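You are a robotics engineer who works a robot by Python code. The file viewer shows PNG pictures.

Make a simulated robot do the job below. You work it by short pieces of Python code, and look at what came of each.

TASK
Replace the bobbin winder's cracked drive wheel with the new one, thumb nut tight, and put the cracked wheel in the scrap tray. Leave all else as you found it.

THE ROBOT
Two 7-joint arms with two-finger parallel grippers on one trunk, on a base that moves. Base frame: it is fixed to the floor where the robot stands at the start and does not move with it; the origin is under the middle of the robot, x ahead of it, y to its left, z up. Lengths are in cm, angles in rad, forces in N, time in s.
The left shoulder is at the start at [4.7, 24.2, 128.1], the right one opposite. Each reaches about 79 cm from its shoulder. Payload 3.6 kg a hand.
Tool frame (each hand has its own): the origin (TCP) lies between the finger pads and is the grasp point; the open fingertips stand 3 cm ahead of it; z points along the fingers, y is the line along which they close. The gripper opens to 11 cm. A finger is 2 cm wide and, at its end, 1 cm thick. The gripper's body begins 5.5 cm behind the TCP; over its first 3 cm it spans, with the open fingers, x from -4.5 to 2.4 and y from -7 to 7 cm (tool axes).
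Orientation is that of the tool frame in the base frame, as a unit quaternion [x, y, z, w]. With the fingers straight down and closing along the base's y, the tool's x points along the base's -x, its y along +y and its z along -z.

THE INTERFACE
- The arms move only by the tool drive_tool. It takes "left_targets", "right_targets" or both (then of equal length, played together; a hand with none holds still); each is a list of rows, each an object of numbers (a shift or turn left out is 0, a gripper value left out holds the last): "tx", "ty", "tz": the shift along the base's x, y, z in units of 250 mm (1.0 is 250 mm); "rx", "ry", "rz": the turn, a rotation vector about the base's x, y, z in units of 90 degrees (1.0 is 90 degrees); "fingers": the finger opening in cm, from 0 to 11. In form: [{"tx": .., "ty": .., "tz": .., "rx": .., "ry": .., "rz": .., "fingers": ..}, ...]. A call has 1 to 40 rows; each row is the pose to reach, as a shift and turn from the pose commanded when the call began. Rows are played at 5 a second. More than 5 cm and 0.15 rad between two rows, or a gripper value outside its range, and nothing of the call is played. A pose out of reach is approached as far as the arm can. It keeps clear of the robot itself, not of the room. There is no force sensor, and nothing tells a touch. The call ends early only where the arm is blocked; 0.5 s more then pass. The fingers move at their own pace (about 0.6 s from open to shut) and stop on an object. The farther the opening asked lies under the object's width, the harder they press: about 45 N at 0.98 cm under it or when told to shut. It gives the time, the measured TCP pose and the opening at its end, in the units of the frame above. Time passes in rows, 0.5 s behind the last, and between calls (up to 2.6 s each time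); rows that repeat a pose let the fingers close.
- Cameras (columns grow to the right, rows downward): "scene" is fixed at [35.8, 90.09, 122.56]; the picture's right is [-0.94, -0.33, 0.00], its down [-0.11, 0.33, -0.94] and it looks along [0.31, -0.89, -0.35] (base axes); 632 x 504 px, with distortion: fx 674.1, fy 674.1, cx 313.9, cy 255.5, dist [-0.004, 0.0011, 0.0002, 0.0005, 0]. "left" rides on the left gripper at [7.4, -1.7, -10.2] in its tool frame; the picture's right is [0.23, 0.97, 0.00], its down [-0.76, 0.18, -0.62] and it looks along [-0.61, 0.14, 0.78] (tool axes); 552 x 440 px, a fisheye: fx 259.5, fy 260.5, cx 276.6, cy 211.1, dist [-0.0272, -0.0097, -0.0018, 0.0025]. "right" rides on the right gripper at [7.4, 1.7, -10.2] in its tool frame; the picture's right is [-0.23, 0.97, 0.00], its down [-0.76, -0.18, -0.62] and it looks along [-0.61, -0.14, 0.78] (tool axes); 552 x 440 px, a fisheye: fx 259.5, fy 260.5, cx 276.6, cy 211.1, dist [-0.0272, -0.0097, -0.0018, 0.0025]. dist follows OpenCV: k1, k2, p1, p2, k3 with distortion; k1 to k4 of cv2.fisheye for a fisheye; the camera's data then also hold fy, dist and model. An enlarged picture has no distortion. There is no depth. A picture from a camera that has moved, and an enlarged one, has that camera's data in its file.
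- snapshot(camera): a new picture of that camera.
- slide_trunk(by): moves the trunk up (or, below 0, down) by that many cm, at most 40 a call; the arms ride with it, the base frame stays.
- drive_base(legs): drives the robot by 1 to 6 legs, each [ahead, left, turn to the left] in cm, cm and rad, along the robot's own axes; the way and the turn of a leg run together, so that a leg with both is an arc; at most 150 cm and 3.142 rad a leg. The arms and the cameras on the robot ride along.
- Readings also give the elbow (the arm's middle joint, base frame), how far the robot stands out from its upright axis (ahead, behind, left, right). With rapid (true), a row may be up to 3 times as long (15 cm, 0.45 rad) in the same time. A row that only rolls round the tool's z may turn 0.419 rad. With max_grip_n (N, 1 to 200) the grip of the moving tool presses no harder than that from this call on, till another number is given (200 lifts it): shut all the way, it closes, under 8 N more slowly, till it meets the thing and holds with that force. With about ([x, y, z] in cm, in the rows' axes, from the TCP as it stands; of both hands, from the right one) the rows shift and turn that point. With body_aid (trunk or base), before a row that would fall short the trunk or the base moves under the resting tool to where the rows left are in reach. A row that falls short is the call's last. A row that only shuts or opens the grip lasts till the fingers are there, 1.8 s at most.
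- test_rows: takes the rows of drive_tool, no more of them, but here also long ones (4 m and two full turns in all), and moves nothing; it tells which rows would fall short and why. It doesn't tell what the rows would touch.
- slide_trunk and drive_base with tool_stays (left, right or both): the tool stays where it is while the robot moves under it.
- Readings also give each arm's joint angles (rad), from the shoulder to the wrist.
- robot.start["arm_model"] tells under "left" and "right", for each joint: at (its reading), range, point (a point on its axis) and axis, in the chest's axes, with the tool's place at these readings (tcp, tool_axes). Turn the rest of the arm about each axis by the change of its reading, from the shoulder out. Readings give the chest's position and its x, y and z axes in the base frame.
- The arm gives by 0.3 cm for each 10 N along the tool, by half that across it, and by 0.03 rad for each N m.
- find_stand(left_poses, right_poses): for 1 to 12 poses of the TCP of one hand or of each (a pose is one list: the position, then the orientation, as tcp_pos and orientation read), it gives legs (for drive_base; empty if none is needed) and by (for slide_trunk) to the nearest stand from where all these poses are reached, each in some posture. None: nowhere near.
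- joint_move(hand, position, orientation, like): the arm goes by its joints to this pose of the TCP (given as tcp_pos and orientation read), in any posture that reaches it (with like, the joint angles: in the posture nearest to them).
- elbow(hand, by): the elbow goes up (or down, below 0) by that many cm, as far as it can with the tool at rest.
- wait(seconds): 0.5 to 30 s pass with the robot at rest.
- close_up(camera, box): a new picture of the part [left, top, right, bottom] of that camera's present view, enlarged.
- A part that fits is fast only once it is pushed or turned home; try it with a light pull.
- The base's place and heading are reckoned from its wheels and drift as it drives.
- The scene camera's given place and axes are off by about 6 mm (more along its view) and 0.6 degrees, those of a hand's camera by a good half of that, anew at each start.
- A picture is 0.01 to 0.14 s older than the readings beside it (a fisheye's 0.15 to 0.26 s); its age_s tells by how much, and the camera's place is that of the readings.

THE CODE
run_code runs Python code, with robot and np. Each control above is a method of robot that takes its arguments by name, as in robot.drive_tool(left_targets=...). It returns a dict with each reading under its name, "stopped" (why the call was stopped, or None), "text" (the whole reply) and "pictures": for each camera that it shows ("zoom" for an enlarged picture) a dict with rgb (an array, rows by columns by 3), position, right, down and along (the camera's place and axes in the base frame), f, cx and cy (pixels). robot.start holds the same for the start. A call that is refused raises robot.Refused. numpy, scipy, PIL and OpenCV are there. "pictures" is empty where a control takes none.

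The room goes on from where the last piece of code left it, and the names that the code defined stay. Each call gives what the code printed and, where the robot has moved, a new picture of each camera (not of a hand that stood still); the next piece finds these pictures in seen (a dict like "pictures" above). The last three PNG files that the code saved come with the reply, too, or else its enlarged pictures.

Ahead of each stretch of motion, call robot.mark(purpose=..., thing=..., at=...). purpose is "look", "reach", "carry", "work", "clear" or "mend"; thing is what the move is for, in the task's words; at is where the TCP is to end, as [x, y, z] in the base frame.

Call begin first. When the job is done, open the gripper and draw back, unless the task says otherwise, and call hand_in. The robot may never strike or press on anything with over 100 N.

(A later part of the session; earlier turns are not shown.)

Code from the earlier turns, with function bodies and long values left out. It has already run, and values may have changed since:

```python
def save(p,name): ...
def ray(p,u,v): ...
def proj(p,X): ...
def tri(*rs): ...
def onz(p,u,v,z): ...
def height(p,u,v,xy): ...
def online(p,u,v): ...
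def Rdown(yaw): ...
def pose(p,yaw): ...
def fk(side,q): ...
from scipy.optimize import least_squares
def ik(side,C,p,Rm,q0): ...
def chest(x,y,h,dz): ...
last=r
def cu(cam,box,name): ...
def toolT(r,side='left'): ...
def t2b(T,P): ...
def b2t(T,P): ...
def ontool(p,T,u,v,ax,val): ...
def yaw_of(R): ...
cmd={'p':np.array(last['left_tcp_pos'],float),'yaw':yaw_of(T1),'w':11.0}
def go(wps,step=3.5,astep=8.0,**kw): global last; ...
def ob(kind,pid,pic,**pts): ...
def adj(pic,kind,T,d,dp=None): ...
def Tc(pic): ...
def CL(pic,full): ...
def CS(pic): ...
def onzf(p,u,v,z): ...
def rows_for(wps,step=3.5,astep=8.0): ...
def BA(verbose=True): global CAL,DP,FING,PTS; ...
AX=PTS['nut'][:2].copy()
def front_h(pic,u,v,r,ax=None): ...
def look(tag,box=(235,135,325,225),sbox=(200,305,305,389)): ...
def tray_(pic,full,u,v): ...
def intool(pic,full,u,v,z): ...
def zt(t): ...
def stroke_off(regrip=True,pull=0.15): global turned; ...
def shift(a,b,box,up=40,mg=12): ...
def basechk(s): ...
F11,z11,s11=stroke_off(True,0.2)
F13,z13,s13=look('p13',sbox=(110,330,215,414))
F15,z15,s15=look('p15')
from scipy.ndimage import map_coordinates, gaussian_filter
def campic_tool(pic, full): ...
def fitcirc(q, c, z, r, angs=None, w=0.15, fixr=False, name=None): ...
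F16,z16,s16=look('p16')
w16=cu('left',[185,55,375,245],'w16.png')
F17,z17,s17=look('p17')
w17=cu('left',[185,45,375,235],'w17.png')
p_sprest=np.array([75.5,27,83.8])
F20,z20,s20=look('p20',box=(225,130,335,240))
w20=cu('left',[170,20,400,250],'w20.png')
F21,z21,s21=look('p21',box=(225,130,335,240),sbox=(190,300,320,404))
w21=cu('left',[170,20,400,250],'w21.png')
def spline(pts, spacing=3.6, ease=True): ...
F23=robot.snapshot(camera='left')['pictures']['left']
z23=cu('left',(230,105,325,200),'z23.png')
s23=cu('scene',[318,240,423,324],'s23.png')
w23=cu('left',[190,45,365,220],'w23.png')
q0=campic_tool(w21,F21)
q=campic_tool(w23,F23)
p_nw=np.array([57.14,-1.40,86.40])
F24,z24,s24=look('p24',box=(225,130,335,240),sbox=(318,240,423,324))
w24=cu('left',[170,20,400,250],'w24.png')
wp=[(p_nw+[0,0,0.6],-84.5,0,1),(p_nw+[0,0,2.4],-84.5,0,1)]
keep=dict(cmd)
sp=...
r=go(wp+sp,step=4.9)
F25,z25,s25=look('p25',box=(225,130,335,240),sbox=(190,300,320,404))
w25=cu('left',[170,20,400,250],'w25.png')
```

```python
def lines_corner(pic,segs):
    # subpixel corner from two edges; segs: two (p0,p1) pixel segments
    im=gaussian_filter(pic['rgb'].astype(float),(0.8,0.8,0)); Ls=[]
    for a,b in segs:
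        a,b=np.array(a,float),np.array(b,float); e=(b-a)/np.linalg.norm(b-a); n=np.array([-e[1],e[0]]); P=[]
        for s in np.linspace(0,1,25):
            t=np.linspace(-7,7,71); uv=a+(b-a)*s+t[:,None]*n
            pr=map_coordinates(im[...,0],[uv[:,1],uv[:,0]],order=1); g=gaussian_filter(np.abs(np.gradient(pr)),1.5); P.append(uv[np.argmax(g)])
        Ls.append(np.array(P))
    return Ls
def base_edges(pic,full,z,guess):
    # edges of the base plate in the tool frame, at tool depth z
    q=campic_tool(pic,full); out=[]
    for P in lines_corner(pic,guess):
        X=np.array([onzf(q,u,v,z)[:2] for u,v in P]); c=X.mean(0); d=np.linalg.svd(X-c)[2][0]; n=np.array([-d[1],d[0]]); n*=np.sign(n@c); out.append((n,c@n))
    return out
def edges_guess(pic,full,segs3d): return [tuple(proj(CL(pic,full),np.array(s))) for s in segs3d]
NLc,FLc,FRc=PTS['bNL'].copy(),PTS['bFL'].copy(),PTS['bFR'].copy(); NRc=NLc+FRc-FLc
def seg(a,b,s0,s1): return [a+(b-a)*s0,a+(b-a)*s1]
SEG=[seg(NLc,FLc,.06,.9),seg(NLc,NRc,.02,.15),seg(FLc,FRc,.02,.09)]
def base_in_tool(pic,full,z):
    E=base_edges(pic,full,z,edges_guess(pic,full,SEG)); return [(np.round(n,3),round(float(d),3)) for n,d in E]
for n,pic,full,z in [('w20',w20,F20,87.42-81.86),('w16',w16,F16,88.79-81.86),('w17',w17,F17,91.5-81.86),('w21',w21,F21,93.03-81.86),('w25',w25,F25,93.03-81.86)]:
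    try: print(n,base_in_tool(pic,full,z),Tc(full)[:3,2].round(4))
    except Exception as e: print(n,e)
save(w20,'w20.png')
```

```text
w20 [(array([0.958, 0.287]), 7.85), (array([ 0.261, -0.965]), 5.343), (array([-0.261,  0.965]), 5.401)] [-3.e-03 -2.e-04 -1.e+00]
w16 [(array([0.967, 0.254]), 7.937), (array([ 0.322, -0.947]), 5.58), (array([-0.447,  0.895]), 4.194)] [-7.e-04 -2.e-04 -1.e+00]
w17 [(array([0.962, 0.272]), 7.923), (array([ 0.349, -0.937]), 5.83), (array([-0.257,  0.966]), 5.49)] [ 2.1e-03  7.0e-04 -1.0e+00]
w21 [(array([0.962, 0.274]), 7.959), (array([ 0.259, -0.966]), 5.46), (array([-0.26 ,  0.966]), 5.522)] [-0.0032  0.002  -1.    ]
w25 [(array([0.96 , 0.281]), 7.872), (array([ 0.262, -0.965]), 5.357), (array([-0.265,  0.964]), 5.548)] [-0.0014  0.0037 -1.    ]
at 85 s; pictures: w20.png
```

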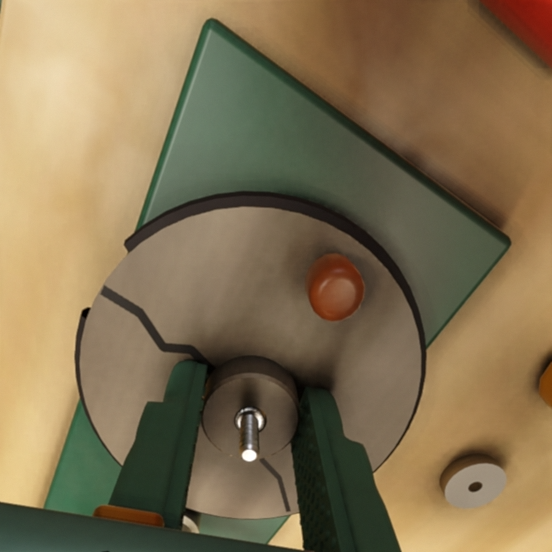

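```python
r=go([([63.42,29.41,91.9],-84.5,0,2),([63.43,29.41,90.1],-84.5,0,3)])
F26,z26,s26=look('p26',box=(225,130,335,240),sbox=(190,300,320,404)); zz=cu('left',[255,160,297,202],'zz.png')
print('post',shift(s21,s26,(235,450,390,485),up=12))
```

```text
rows 5 t 86.7 stopped None pos [63.25, 29.46, 90.34] err [-0.18  0.05  0.24] yaw -84.49 dyaw 0.01 z axis [-0.0016  0.0042 -1.    ] w 3.13 q [0.213, 1.004, -0.382, 1.899, 1.588, -1.911, 0.024]
cam tcp [63.43 29.44 90.4 ] -84.33 [-9.0e-04  3.2e-03 -1.0e+00]
post (0.4, 0.22, 0.81)
at 87 s; pictures: scene, left, p26_l.png, p26_s.png, zz.png
```

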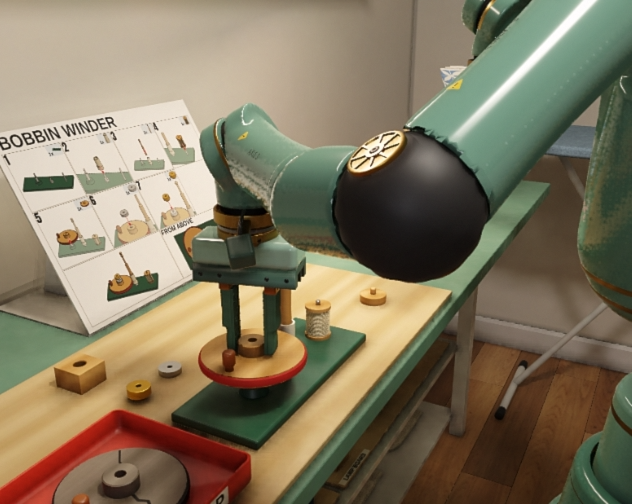

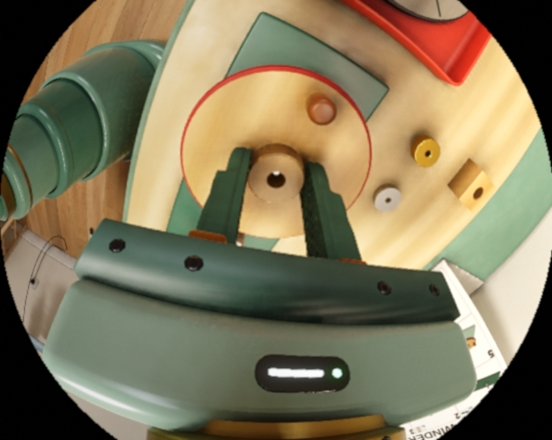

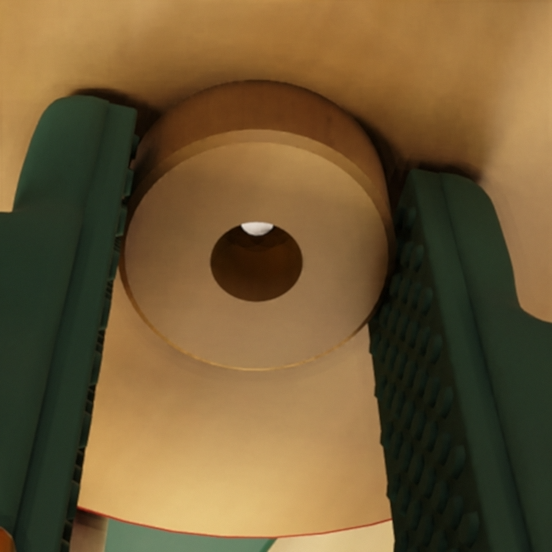

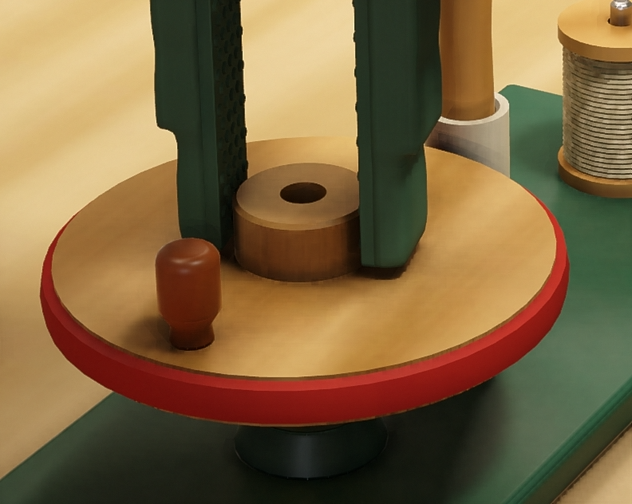

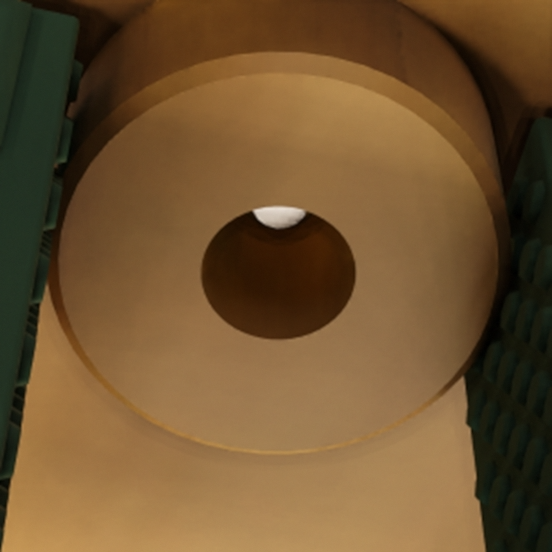

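```python
print('stud',intool(z26,F26,257.5,221.5,2.78))
r=go([([63.43,29.42,89.3],-84.5,0,2),([63.43,29.42,87.8],-84.5,0,2),([63.43,29.42,87.2],-84.5,0,2)])
F27,z27,s27=look('p27',box=(225,130,335,240)); print('hub vs old',shift(s20,s27,(280,325,355,365),up=20),basechk(s27)[0])
```

```text
stud [-0.00435308 -0.00386966  2.78      ]
rows 6 t 88.2 stopped None pos [63.26, 29.5, 87.61] err [-0.17  0.08  0.41] yaw -84.49 dyaw 0.01 z axis [ 0.0013  0.0015 -1.    ] w 3.13 q [0.182, 0.944, -0.372, 1.838, 1.501, -1.864, -0.045]
cam tcp [63.33 29.43 87.56] -84.44 [ 1.0e-04  1.7e-03 -1.0e+00]
hub vs old (-0.11, -0.09, 0.92) (-1.66, -0.19, 0.99)
at 88 s; pictures: scene, left, p27_l.png, p27_s.png
```

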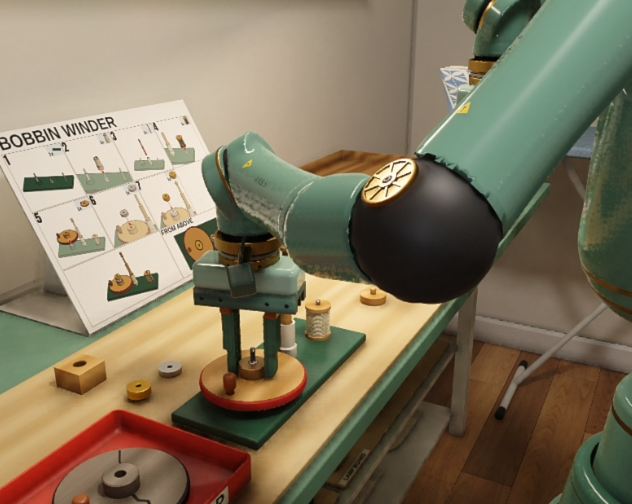

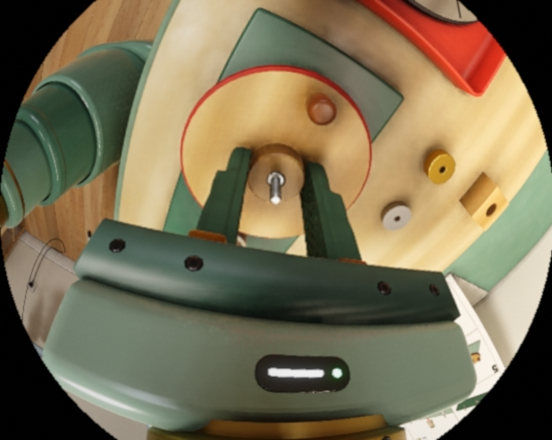

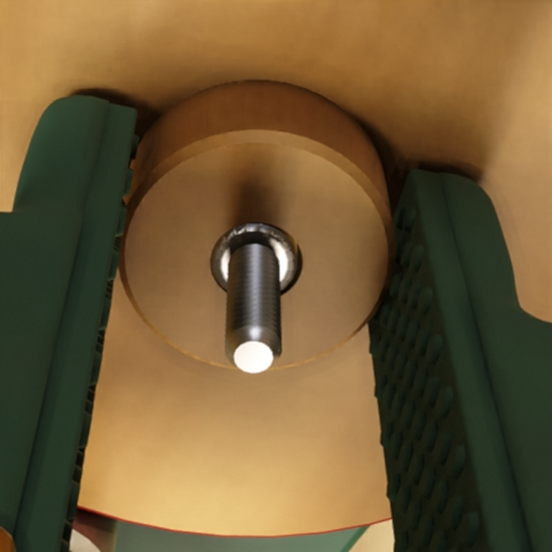

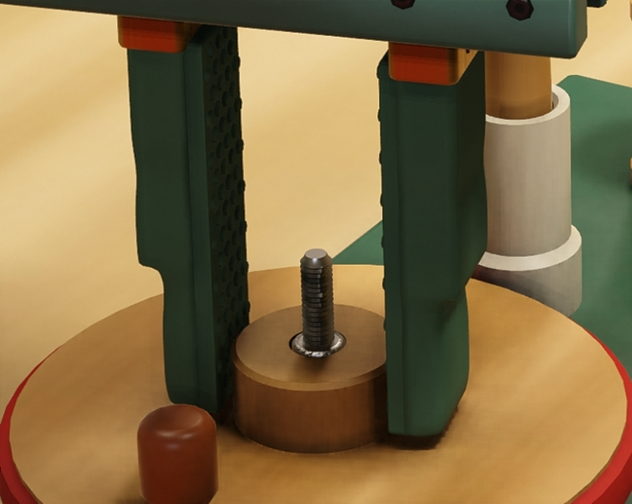

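```python
def chestT(r):
    C=np.eye(4);C[:3,:3]=np.array(r['chest axes']).T;C[:3,3]=r['chest position'];return C
def armclear(q,C):
    P=[(C@np.r_[p,1])[:3] for p in fk('left',np.array(q))[1]]; b=np.array([62.14,22.1,98.5])
    return round(min(np.linalg.norm(P[i]+(P[i+1]-P[i])*s-b) for i in (2,3,4) for s in np.linspace(0,1,30)),1),P[3].round(1)
C=chestT(last)
print(armclear([0.621,0.681,-0.534,1.168,1.367,-1.772,-0.407],C),armclear(last['left_joint angles'],C))
print(armclear(ik('left',C,p_sprest,Rdown(-84.5).as_matrix(),np.array([0.5,0.6,-0.3,1.17,1.3,-1.8,-.4]))[0],C))
robot.mark(purpose='clear',thing='new wheel',at=[63.43,29.42,91.5])
r=go([([63.43,29.42,87.45],-84.5,0,1),([63.43,29.42,87.45],-84.5,4.1,1)])
robot.mark(purpose='reach',thing='spacer',at=[75.5,27,83.9])
wp=[([63.43,29.42,88.6],-84.5,4.1,1),([63.43,29.42,91.2],-84.5,4.1,1),([65.3,29.1,92.5],-84.5,4.1),([69,28.3,92.2],-84.5,4.0),([72.7,27.6,90.3],-84.5,3.9),([75.1,27.1,87.5],-84.5,3.9),([75.5,27,85.0],-84.5,3.9),(p_sprest+[0,0,0.03],-84.5,3.9,2)]
r=go(wp,step=4.5); print(armclear(r['left_joint angles'],C))
F28,z28,s28=look('p28',sbox=(120,320,225,404))
print(fitcirc(campic_tool(z28,F28),(0,0),2.3,1.39),fitcirc(campic_tool(z28,F28),(0,0),2.3,.33),'was',fitcirc(campic_tool(z17,F17),(0,0),2.3,.33))
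```

```text
(np.float64(12.0), array([ 49.4,  39.4, 107.9])) (np.float64(11.0), array([ 42.1,  49.1, 109.4]))
(np.float64(11.1), array([ 48.7,  37.3, 106.3]))
rows 2 t 88.9 stopped None pos [63.29, 29.5, 87.66] err [-0.14  0.08  0.21] yaw -84.41 dyaw 0.09 z axis [ 0.0013  0.0015 -1.    ] w 4.11 q [0.182, 0.946, -0.372, 1.841, 1.503, -1.866, -0.04]
rows 9 t 91.1 stopped None pos [75.39, 27.1, 84.06] err [-0.11  0.1   0.23] yaw -84.41 dyaw 0.09 z axis [ 0.0013  0.0015 -1.    ] w 3.92 q [0.602, 0.656, -0.475, 1.173, 1.339, -1.805, -0.407]
(np.float64(11.8), array([ 49. ,  38.9, 107.4]))
cam tcp [75.48 27.05 84.09] -84.32 [ 0.0019  0.0014 -1.    ]
(array([ 0.097, -0.151]), 1.367, 0.002, 89) (array([ 0.096, -0.15 ]), 0.317, 0.0, 90) was (array([-0.045, -0.01 ]), 0.325, 0.002, 90)
at 91 s; pictures: scene, left, p28_l.png, p28_s.png
```

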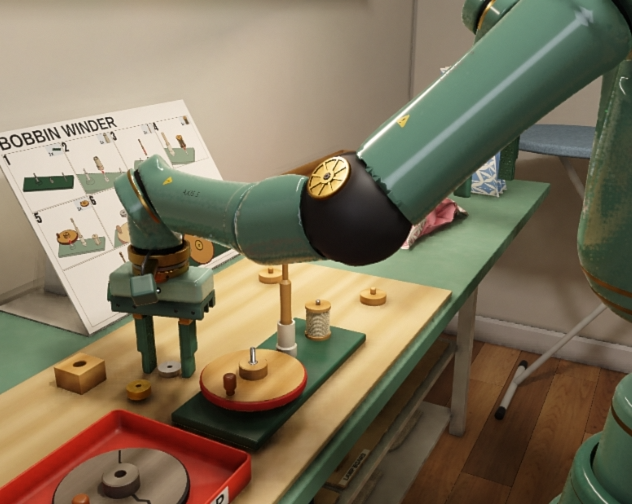

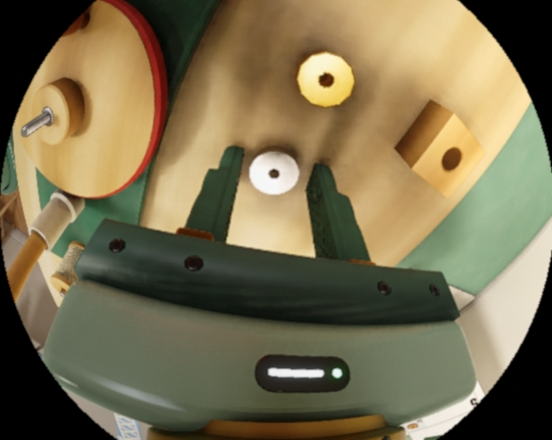

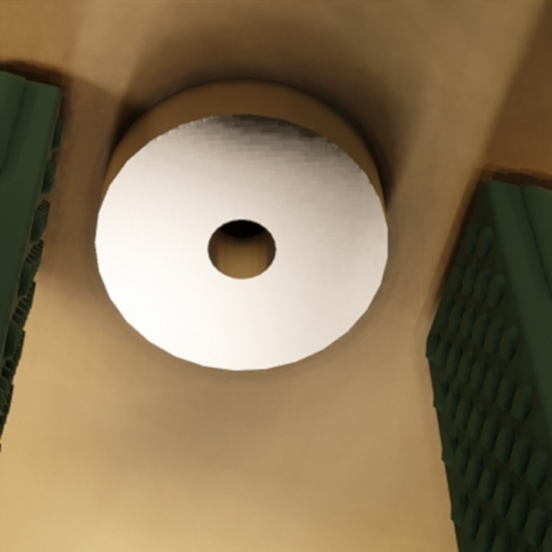

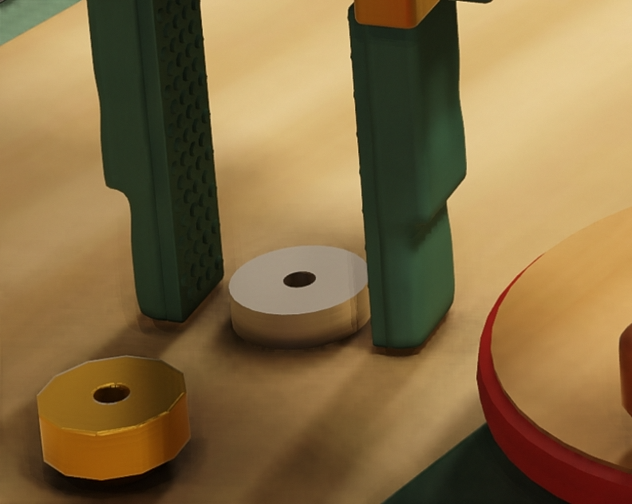

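```python
p=cmd['p']+[-0.1,-0.02,-0.2]
r=go([(p,-84.5,3.3,1),(p,-84.5,0,1)],max_grip_n=30)
F29,z29,s29=look('p29',sbox=(120,320,225,404)); print(fitcirc(campic_tool(z29,F29),(0,0),2.3,1.39))
robot.mark(purpose='carry',thing='spacer',at=[63.42,29.42,88.8])
wp=[(p+[0,0,0.8],-84.5,0,1),([75.1,27.05,87.2],-84.5,0),([73,27.5,90.2],-84.5,0),([69.5,28.2,91.9],-84.5,0),([66,28.9,92.1],-84.5,0),([63.9,29.35,91.6],-84.5,0),([63.42,29.42,90.95],-84.5,0,2)]
r=go(wp,step=4.5)
F30,z30,s30=look('p30'); w30=cu('left',[185,45,375,235],'w30.png'); print(fitcirc(campic_tool(z30,F30),(0,0),2.3,1.39))
```

```text
rows 2 t 91.9 stopped None pos [75.26, 27.15, 83.96] err [-0.14  0.17  0.33] yaw -84.49 dyaw 0.01 z axis [ 0.0013  0.0015 -1.    ] w 2.66 q [0.602, 0.654, -0.475, 1.169, 1.335, -1.801, -0.412]
cam tcp [75.31 27.05 83.89] -84.44 [ 0.0024  0.0023 -1.    ]
(array([-0.115, -0.002]), 1.402, 0.002, 85)
rows 8 t 93.8 stopped None pos [63.24, 29.37, 91.14] err [-0.18 -0.05  0.19] yaw -84.41 dyaw 0.09 z axis [ 0.0013  0.0015 -1.    ] w 2.66 q [0.206, 1.007, -0.354, 1.92, 1.613, -1.944, 0.044]
cam tcp [63.25 29.4  91.1 ] -84.35 [ 0.0019  0.     -1.    ]
(array([-0.121,  0.001]), 1.403, 0.004, 85)
at 94 s; pictures: scene, left, p30_l.png, p30_s.png, w30.png
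```

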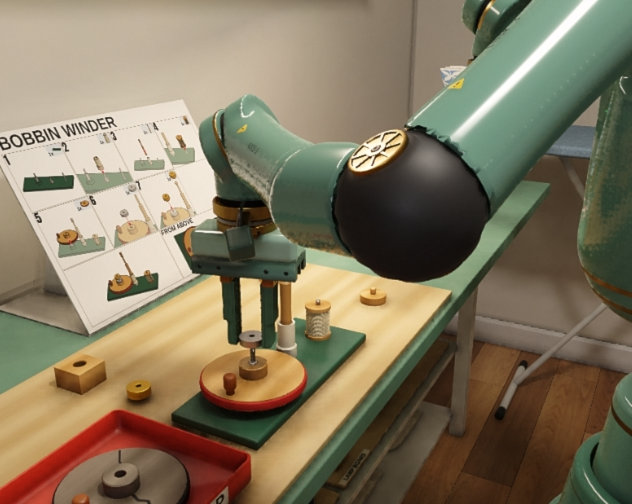

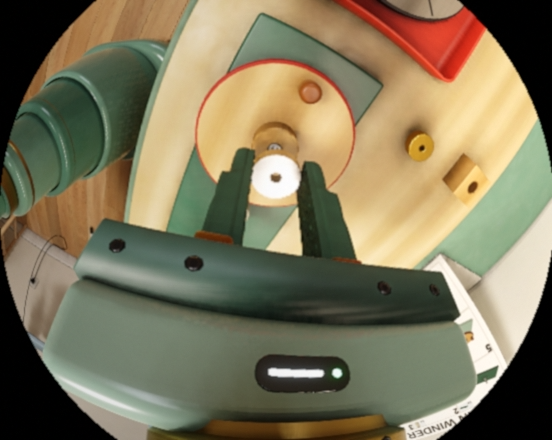

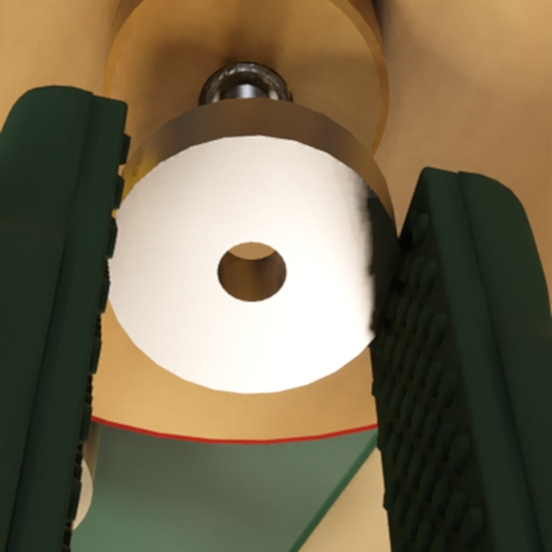

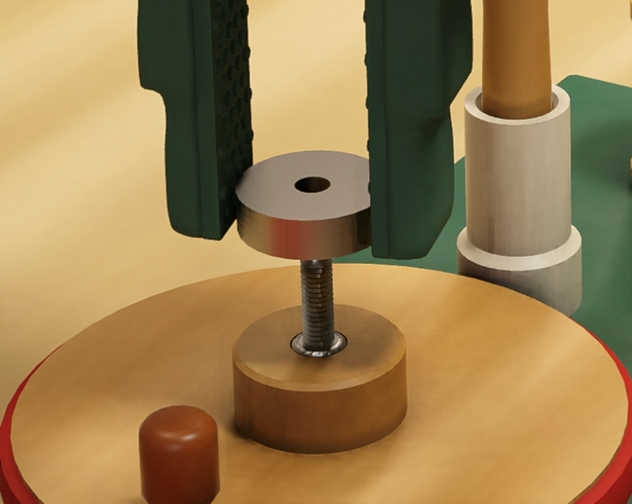

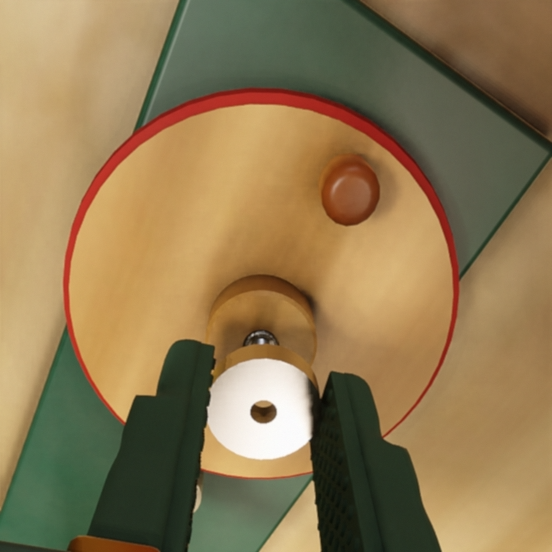

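```python
def disc(pic,full,z0,R=5.68,angs=np.r_[-100:100:3,168:192:3],name=None):
    q=campic_tool(pic,full); z=z0;c=(0,0)
    for i in range(3):
        c,r_,e,n=fitcirc(q,c,z,R,w=.13,angs=angs,name=name); z2=(z+10.2)*R/r_-10.2
        c=np.array([7.15,-1.72])+(c-[7.15,-1.72])*R/r_; z=z2
    return c.round(3),round(z,3),e,n
print('ref in grip',disc(w25,F25,3.25),'bore (-0.011,-0.022) at 1.85')
print('now',disc(w30,F30,6.95,name='fit.png'))
print('axle shoulder',fitcirc(campic_tool(z30,F30),(0,0),5.55,.525,w=.08,angs=np.r_[-75:55:4],fixr=True,name='fit2.png'))
q=CS(s30); 
# lateral offset in the scene: compare with the axle's line
A=fitcirc(CS(s15),AX,86.55,.325,w=.08,angs=np.r_[0:50:4,170:220:4],fixr=True)[0]; st=onzf(CS(s27),316,253,87.6); print('stud',st,'spacer hole',onzf(q,312.5,184.5,88.85),onzf(q,312.5,184.5,88.9))
```

```text
ref in grip (array([-0.007, -0.026]), 3.269, 0.006, 75) bore (-0.011,-0.022) at 1.85
now (array([ 0.044, -0.109]), 6.947, 0.004, 75)
axle shoulder (array([-0.053, -0.042]), 0.525, 0.011, 29)
stud [63.39742733 29.46754719 87.6       ] spacer hole [63.52327267 29.20885475 88.85      ] [63.4822625  29.29959318 88.9       ]
at 94 s; pictures: fit.png, fit2.png
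```

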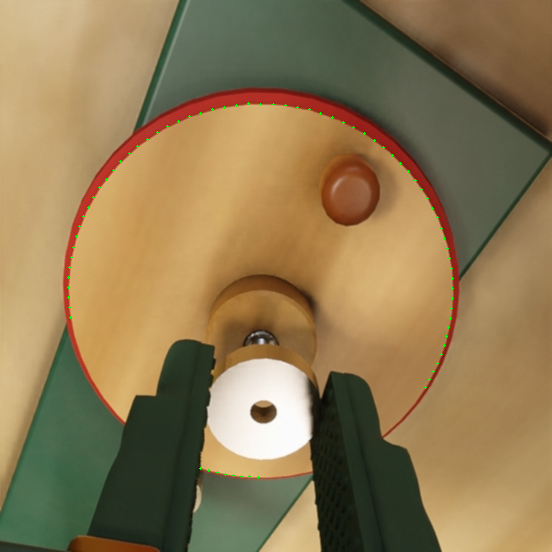

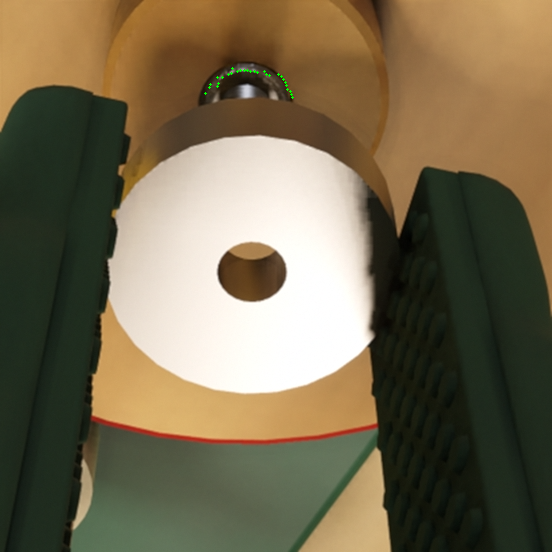

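```python
p=cmd['p']+[-0.11,0.145,-0.25]
r=go([(p,-84.5,0,1)])
F31,z31,s31=look('p31'); w31=cu('left',[185,45,375,235],'w31.png'); print('spacer',fitcirc(campic_tool(z31,F31),(0,0),2.27,1.39)); print('axle',disc(w31,F31,6.7))
```

```text
rows 1 t 94.3 stopped None pos [63.07, 29.56, 90.82] err [-0.24 -0.01  0.12] yaw -84.57 dyaw -0.07 z axis [ 0.0013  0.0015 -1.    ] w 2.66 q [0.195, 1.009, -0.351, 1.918, 1.602, -1.932, 0.035]
cam tcp [63.2  29.58 90.85] -84.36 [ 0.0039 -0.0018 -1.    ]
spacer (array([-0.103, -0.004]), 1.4, 0.003, 85)
axle (array([-0.045,  0.063]), 6.638, 0.004, 75)
at 94 s; pictures: scene, p31_l.png, p31_s.png, w31.png
```

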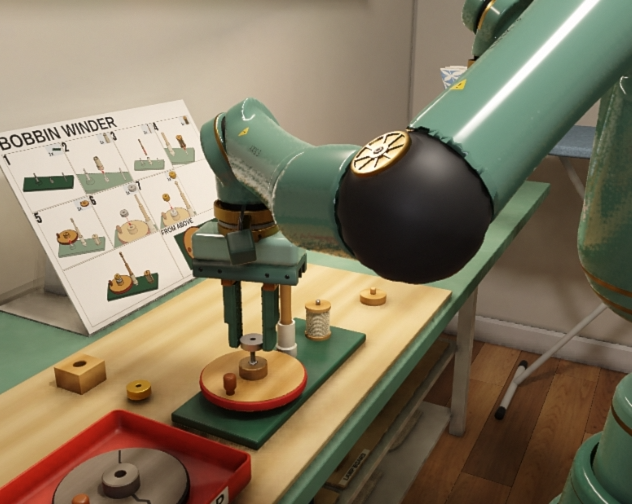

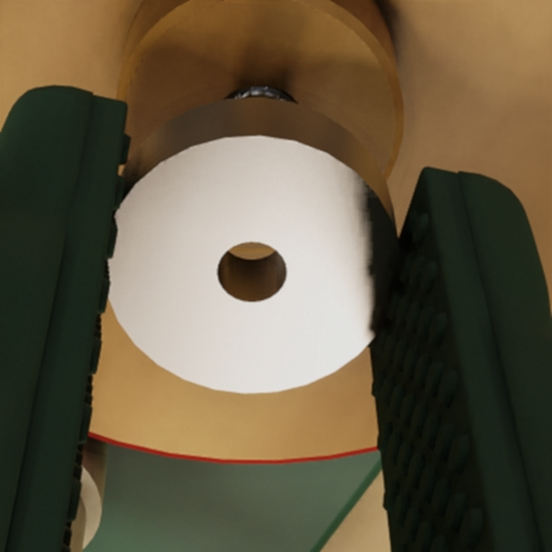

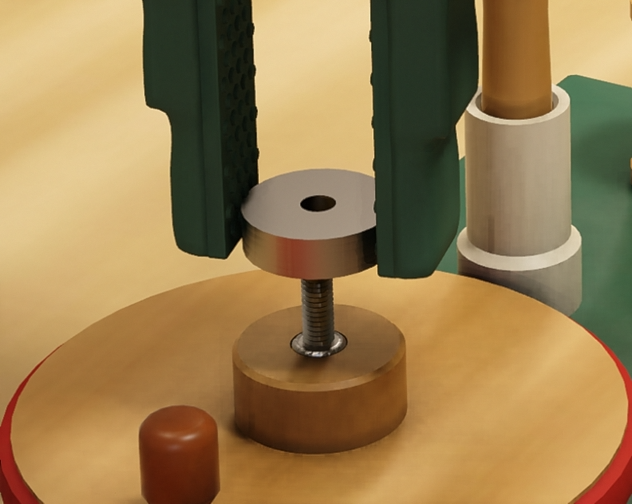

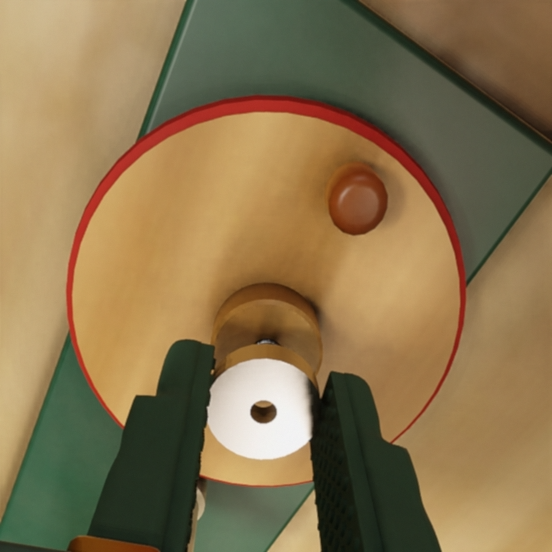

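```python
p=cmd['p']+[0.05,0.04,0]
r=go([(p+[0,0,-0.15],-84.5,0,1),(p+[0,0,-0.7],-84.5,0,2),(p+[0,0,-2.08],-84.5,0,3)])
F32,z32,s32=look('p32'); print('spacer',fitcirc(campic_tool(z32,F32),(0,0),2.27,1.39)); print('vs before',shift(s16,s32,(255,335,360,385),up=20),basechk(s32)[0])
```

```text
rows 6 t 95.8 stopped None pos [63.2, 29.53, 88.9] err [-0.16 -0.07  0.28] yaw -84.57 dyaw -0.07 z axis [ 0.0013  0.0015 -1.    ] w 2.66 q [0.178, 0.97, -0.358, 1.871, 1.538, -1.885, -0.019]
cam tcp [63.3  29.66 88.8 ] -84.43 [ 2.1e-03  9.0e-04 -1.0e+00]
spacer (array([-0.104, -0.005]), 1.399, 0.002, 84)
vs before (-0.21, -0.65, 0.86) (-1.67, -0.18, 0.99)
at 96 s; pictures: scene, left, p32_l.png, p32_s.png
```

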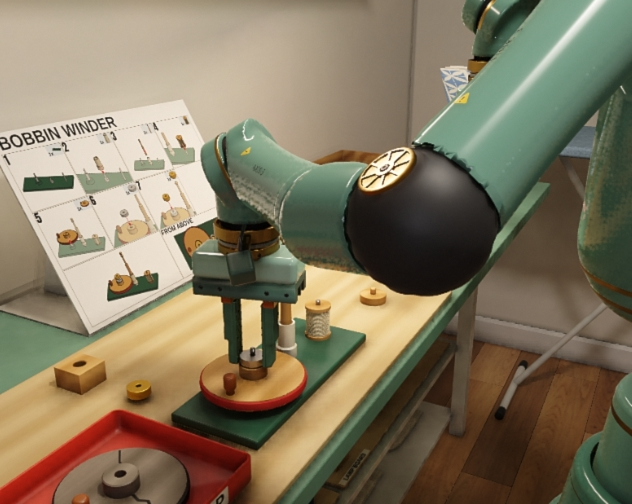

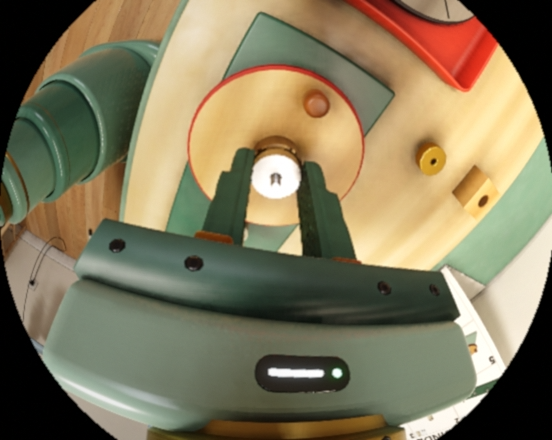

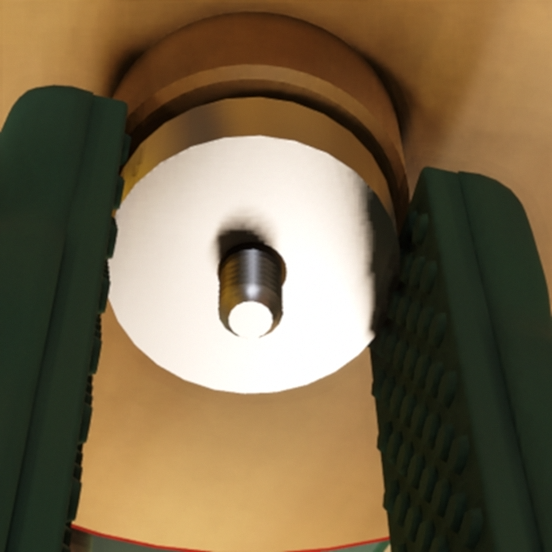

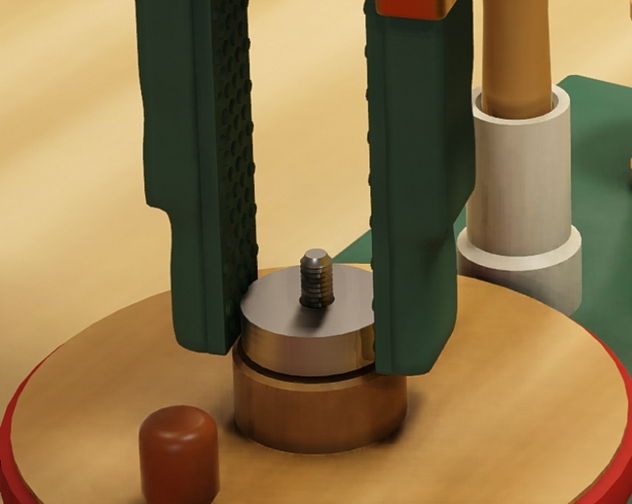

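```python
robot.mark(purpose='clear',thing='spacer',at=[63.4,29.5,91.5])
p=cmd['p'].copy()
r=go([(p+[0,0,0.1],-84.5,3.9,1)])
robot.mark(purpose='reach',thing='thumb nut',at=[76,33,84.3])
wp=[(p+[0,0,1.0],-84.5,3.9,1),(p+[0,0,2.8],-82,3.9,1),([65.2,30.1,92.4],-75,3.9),([68.6,31,92.2],-67,3.9),([71.6,31.8,91.2],-59,3.9),([74,32.5,89.6],-51,3.9),([75.4,32.9,88],-43,3.9),([75.9,33,86.6],-35,3.9),([75.95,32.97,85.4],-28,3.9),([75.95,32.97,84.5],-24.7,3.9),([75.95,32.97,84.1],-24.7,3.9)]
r=go(wp,step=4.5,astep=8.5)
F33,z33,s33=look('p33',sbox=(90,340,195,424))
```

```text
rows 1 t 96.6 stopped None pos [63.12, 29.68, 88.79] err [-0.24  0.07  0.07] yaw -84.57 dyaw -0.07 z axis [ 0.0013  0.0015 -1.    ] w 3.89 q [0.175, 0.974, -0.356, 1.876, 1.539, -1.885, -0.017]
rows 11 t 99.4 stopped None pos [75.77, 32.89, 84.25] err [-0.18 -0.08  0.15] yaw -24.82 dyaw -0.12 z axis [-0.0054  0.0032 -1.    ] w 3.89 q [0.56, 0.733, -0.401, 1.129, 1.372, -1.775, 0.496]
cam tcp [75.83 33.   84.17] -24.86 [-3.7e-03  9.0e-04 -1.0e+00]
at 99 s; pictures: scene, left, p33_l.png, p33_s.png
```

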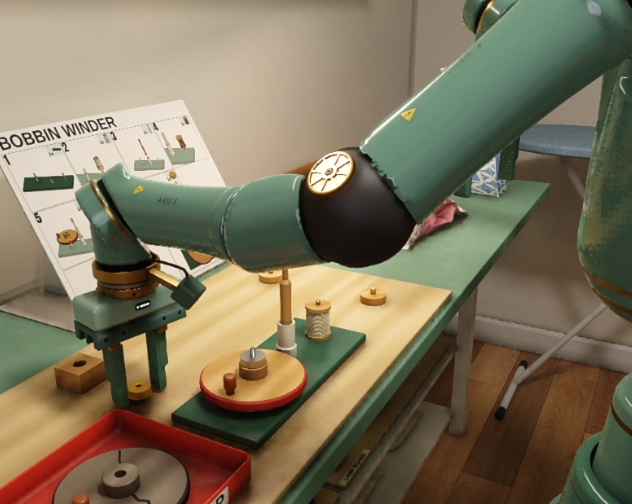

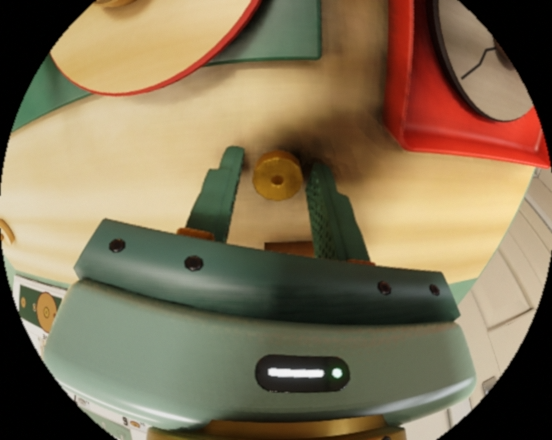

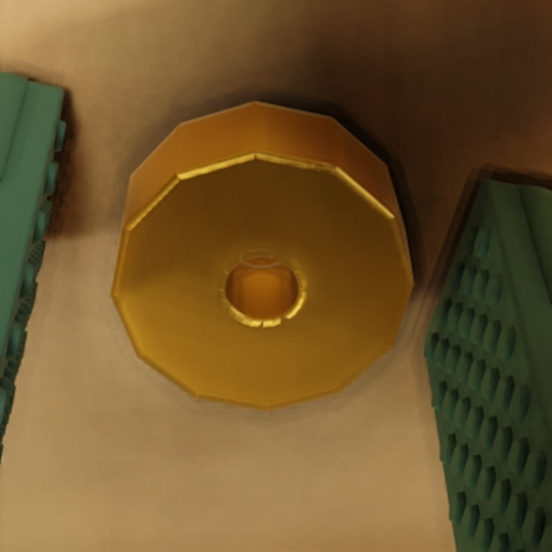

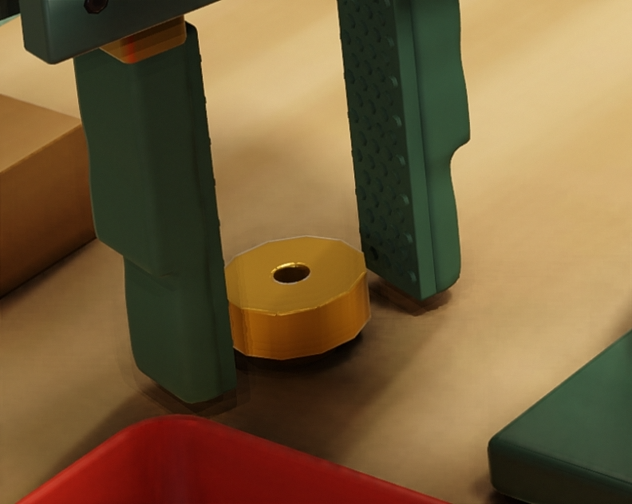

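```python
def nutfit(pic,full,pts,R=1.394):
    z=1.95
    for i in range(3):
        V=np.array([intool(pic,full,u,v,z) for u,v in pts]); s=least_squares(lambda x:np.hypot(*(V[:,:2]-x[:2]).T)-x[2],[0,0,1.4]); z=(z+10.2)*R/s.x[2]-10.2
    d=V[:,:2]-s.x[:2]; return s.x[:2].round(3),round(z,3),(np.degrees(np.arctan2(d[:,1],d[:,0]))%30).mean().round(1)
print(nutfit(z33,F33,[(255,153),(335,167),(394,215),(414,281),(395,346),(340,393),(269,409),(197,397),(139,358),(112,295),(123,228),(177,175)]))
print('old grip',nutfit(z13,F13,[(247,147),(326,163),(385,214),(382,342),(328,388),(258,405),(188,393),(131,353),(169,166)]))
```

```text
(array([-0.046,  0.086]), np.float64(1.907), np.float64(13.8))
old grip (array([-0.055, -0.011]), np.float64(1.98), np.float64(14.6))
at 99 s; pictures: none, as the robot has not moved
```

```python
p=cmd['p']+[0.07,0.05,0.03]
r=go([(p,-24.0,3.3,1),(p,-24.0,0,1)],max_grip_n=40)
robot.mark(purpose='carry',thing='thumb nut',at=[63.4,29.45,90.4])
wp=[(p+[0,0,0.9],-24,0,1),([75.7,32.9,87.3],-17,0),([74.3,32.5,89.8],-9,0),([72,31.9,91.6],-1,0),([69.5,31.2,92.5],7,0),([67.2,30.6,92.7],15,0),([65.3,30,92.5],23,0),([64,29.65,92.1],30,0),([63.45,29.5,91.6],34.5,0),([63.38,29.47,91.1],35.5,0)]
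r=go(wp,step=4.5,astep=8.5)
F34,z34,s34=look('p34'); w34=cu('left',[185,45,375,235],'w34.png')
print('axle',disc(w34,F34,7.0,angs=np.r_[-100:-62:3,-25:100:3,168:192:3],name='fit.png'))
```

```text
rows 2 t 100.3 stopped None pos [75.99, 33.03, 84.3] err [-0.03  0.01  0.17] yaw -24.01 dyaw -0.01 z axis [-0.0059  0.0012 -1.    ] w 2.64 q [0.567, 0.731, -0.401, 1.119, 1.37, -1.777, 0.508]
rows 10 t 102.7 stopped None pos [63.26, 29.47, 91.2] err [-0.12  0.    0.1 ] yaw 35.53 dyaw 0.03 z axis [ 1.9e-03  6.0e-04 -1.0e+00] w 2.64 q [0.199, 0.998, -0.34, 1.918, 1.613, -1.957, 2.135]
cam tcp [63.34 29.35 91.17] 35.49 [ 8.0e-04  1.6e-03 -1.0e+00]
axle (array([ 0.09 , -0.121]), 7.003, 0.005, 63)
at 103 s; pictures: scene, left, p34_s.png, w34.png, fit.png
```

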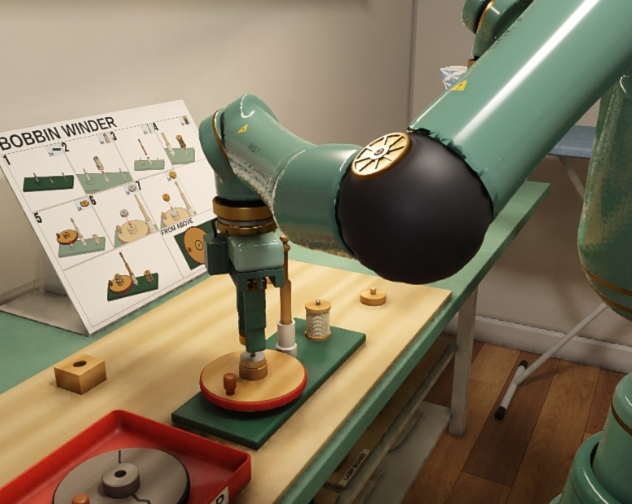

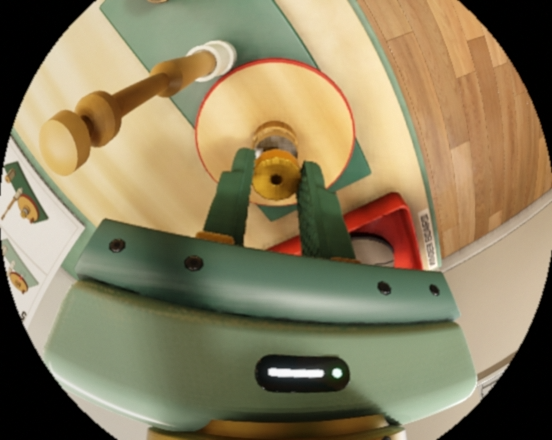

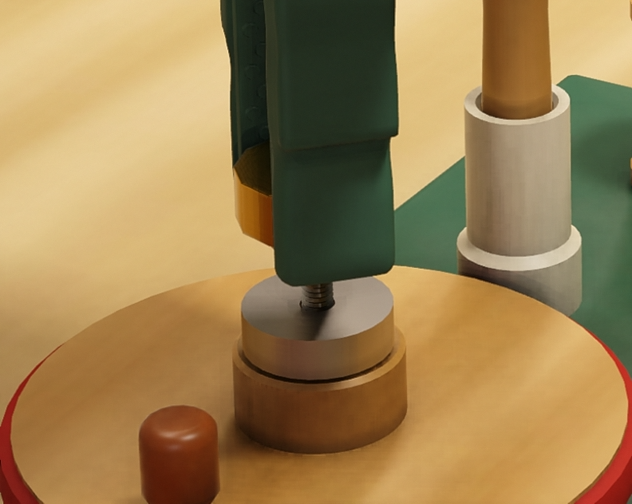

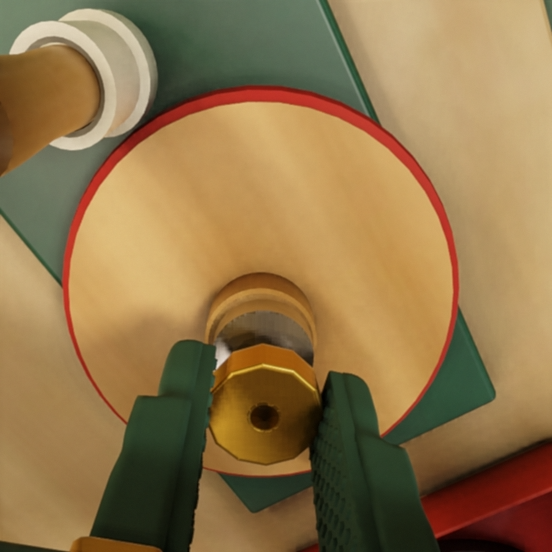

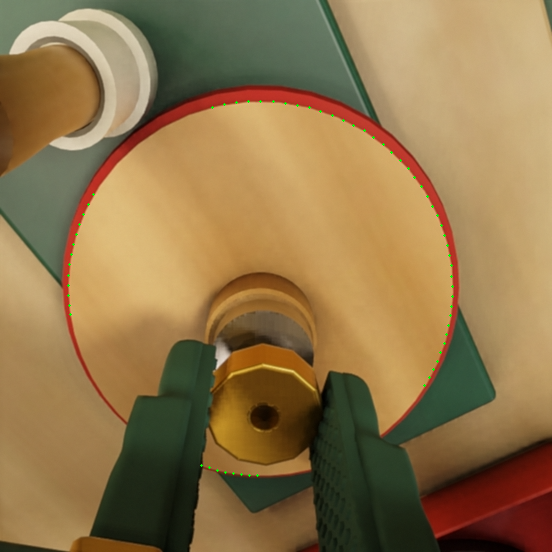

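```python
save(z34,'z34.png')
print('hole',fitcirc(campic_tool(z34,F34),(0,0),2.0,.325,w=.08),'old',fitcirc(campic_tool(z13,F13),(0,0),2.0,.325,w=.08))
print('nut vs old grip',shift(z13,z34,(150,85,350,190),up=15))
```

```text
hole (array([-0.095,  0.013]), 0.346, 0.004, 90) old (array([-0.081, -0.009]), 0.4, 0.006, 89)
nut vs old grip (6.36, 6.74, 0.14)
at 103 s; pictures: z34.png
```

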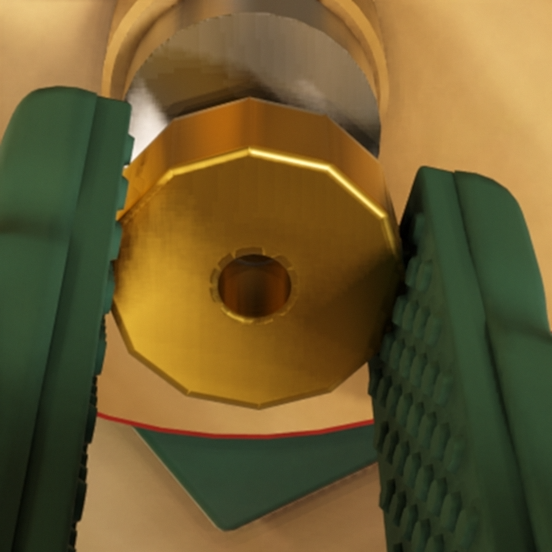

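```python
p=cmd['p']+[-0.01,-0.15,-0.12]
r=go([(p,35.5,0,1)])
F35,z35,s35=look('p35'); w35=cu('left',[185,45,375,235],'w35.png')
AN=np.r_[-100:-62:3,-25:100:3,168:192:3]
print('axle',disc(w35,F35,6.9,angs=AN))
print('nut left edge vs threaded',shift(s11,s35,(232,215,262,280),up=70))
```

```text
rows 1 t 103.2 stopped None pos [63.26, 29.4, 91.1] err [-0.11  0.08  0.12] yaw 35.53 dyaw 0.03 z axis [ 1.9e-03  6.0e-04 -1.0e+00] w 2.64 q [0.202, 0.995, -0.344, 1.918, 1.609, -1.958, 2.136]
cam tcp [63.26 29.46 91.14] 35.54 [ 0.0018  0.0024 -1.    ]
axle (array([ 0.107, -0.113]), 6.861, 0.005, 63)
nut left edge vs threaded (-1.08, -50.19, 0.97)
at 103 s; pictures: scene, p35_l.png, p35_s.png, w35.png
```

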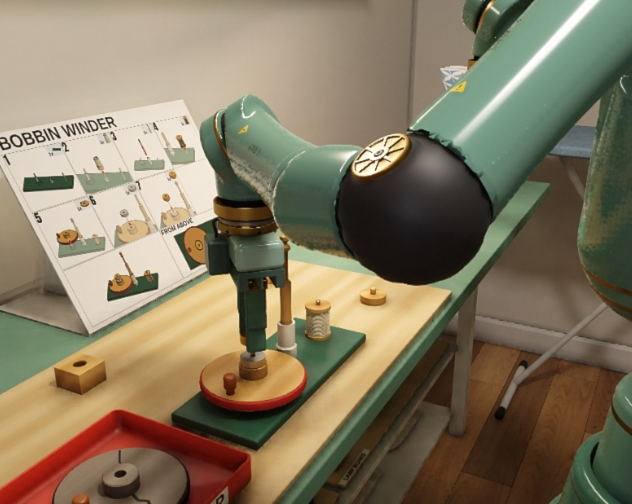

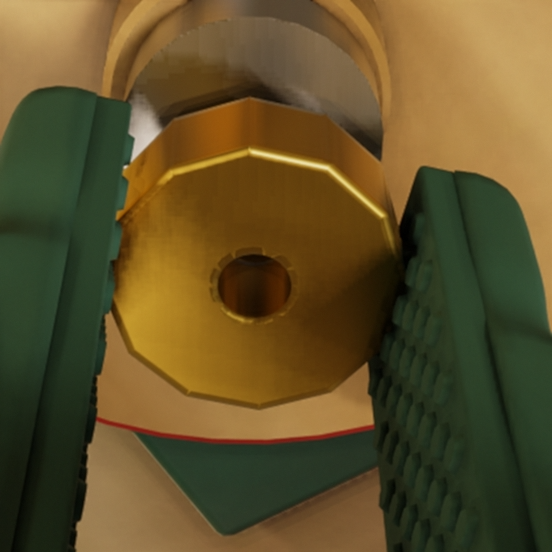

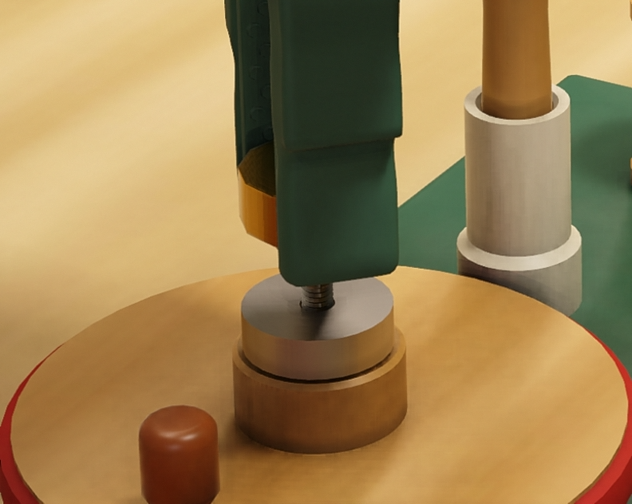

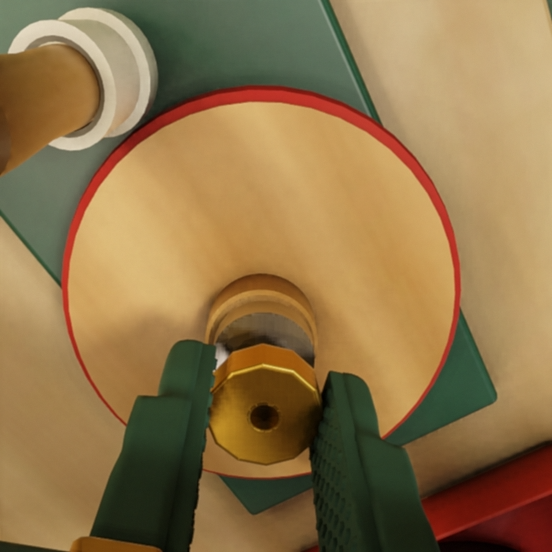

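```python
F36,z36,s36=look('p36'); w36=cu('left',[185,45,375,235],'w36.png')
print('axle',disc(w36,F36,6.9,angs=AN), 'hand image shift',shift(w35,w36,(200,75,330,120),up=12), shift(w34,w36,(200,75,330,120),up=12))
print('scene',shift(s34,s36,(215,60,420,280),up=12),shift(s35,s36,(215,60,420,280),up=12),shift(s11,s36,(232,215,262,280),up=70))
q=campic_tool(z36,F36)
print('spacer top',fitcirc(q,(0.05,-0.1),4.56,1.4,w=.1,angs=np.r_[-85:50:3],fixr=True,name='fit.png'))
print('old threaded',fitcirc(campic_tool(z11,F11),(0.0,0),3.7,1.4,w=.1,angs=np.r_[-70:45:3],fixr=True))
```

```text
cam tcp [63.26 29.46 91.14] 35.54 [ 0.0018  0.0024 -1.    ]
axle (array([ 0.106, -0.113]), 6.861, 0.006, 63) hand image shift (0.02, 0.01, 1.0) (0.7, 0.06, 1.0)
scene (4.05, 0.1, 1.0) (-0.0, -0.01, 1.0) (-1.08, -50.18, 0.97)
spacer top (array([ 0.073, -0.048]), 1.4, 0.004, 43)
old threaded (array([-0.049, -0.012]), 1.4, 0.004, 39)
at 103 s; pictures: p36_s.png, w36.png, fit.png
```

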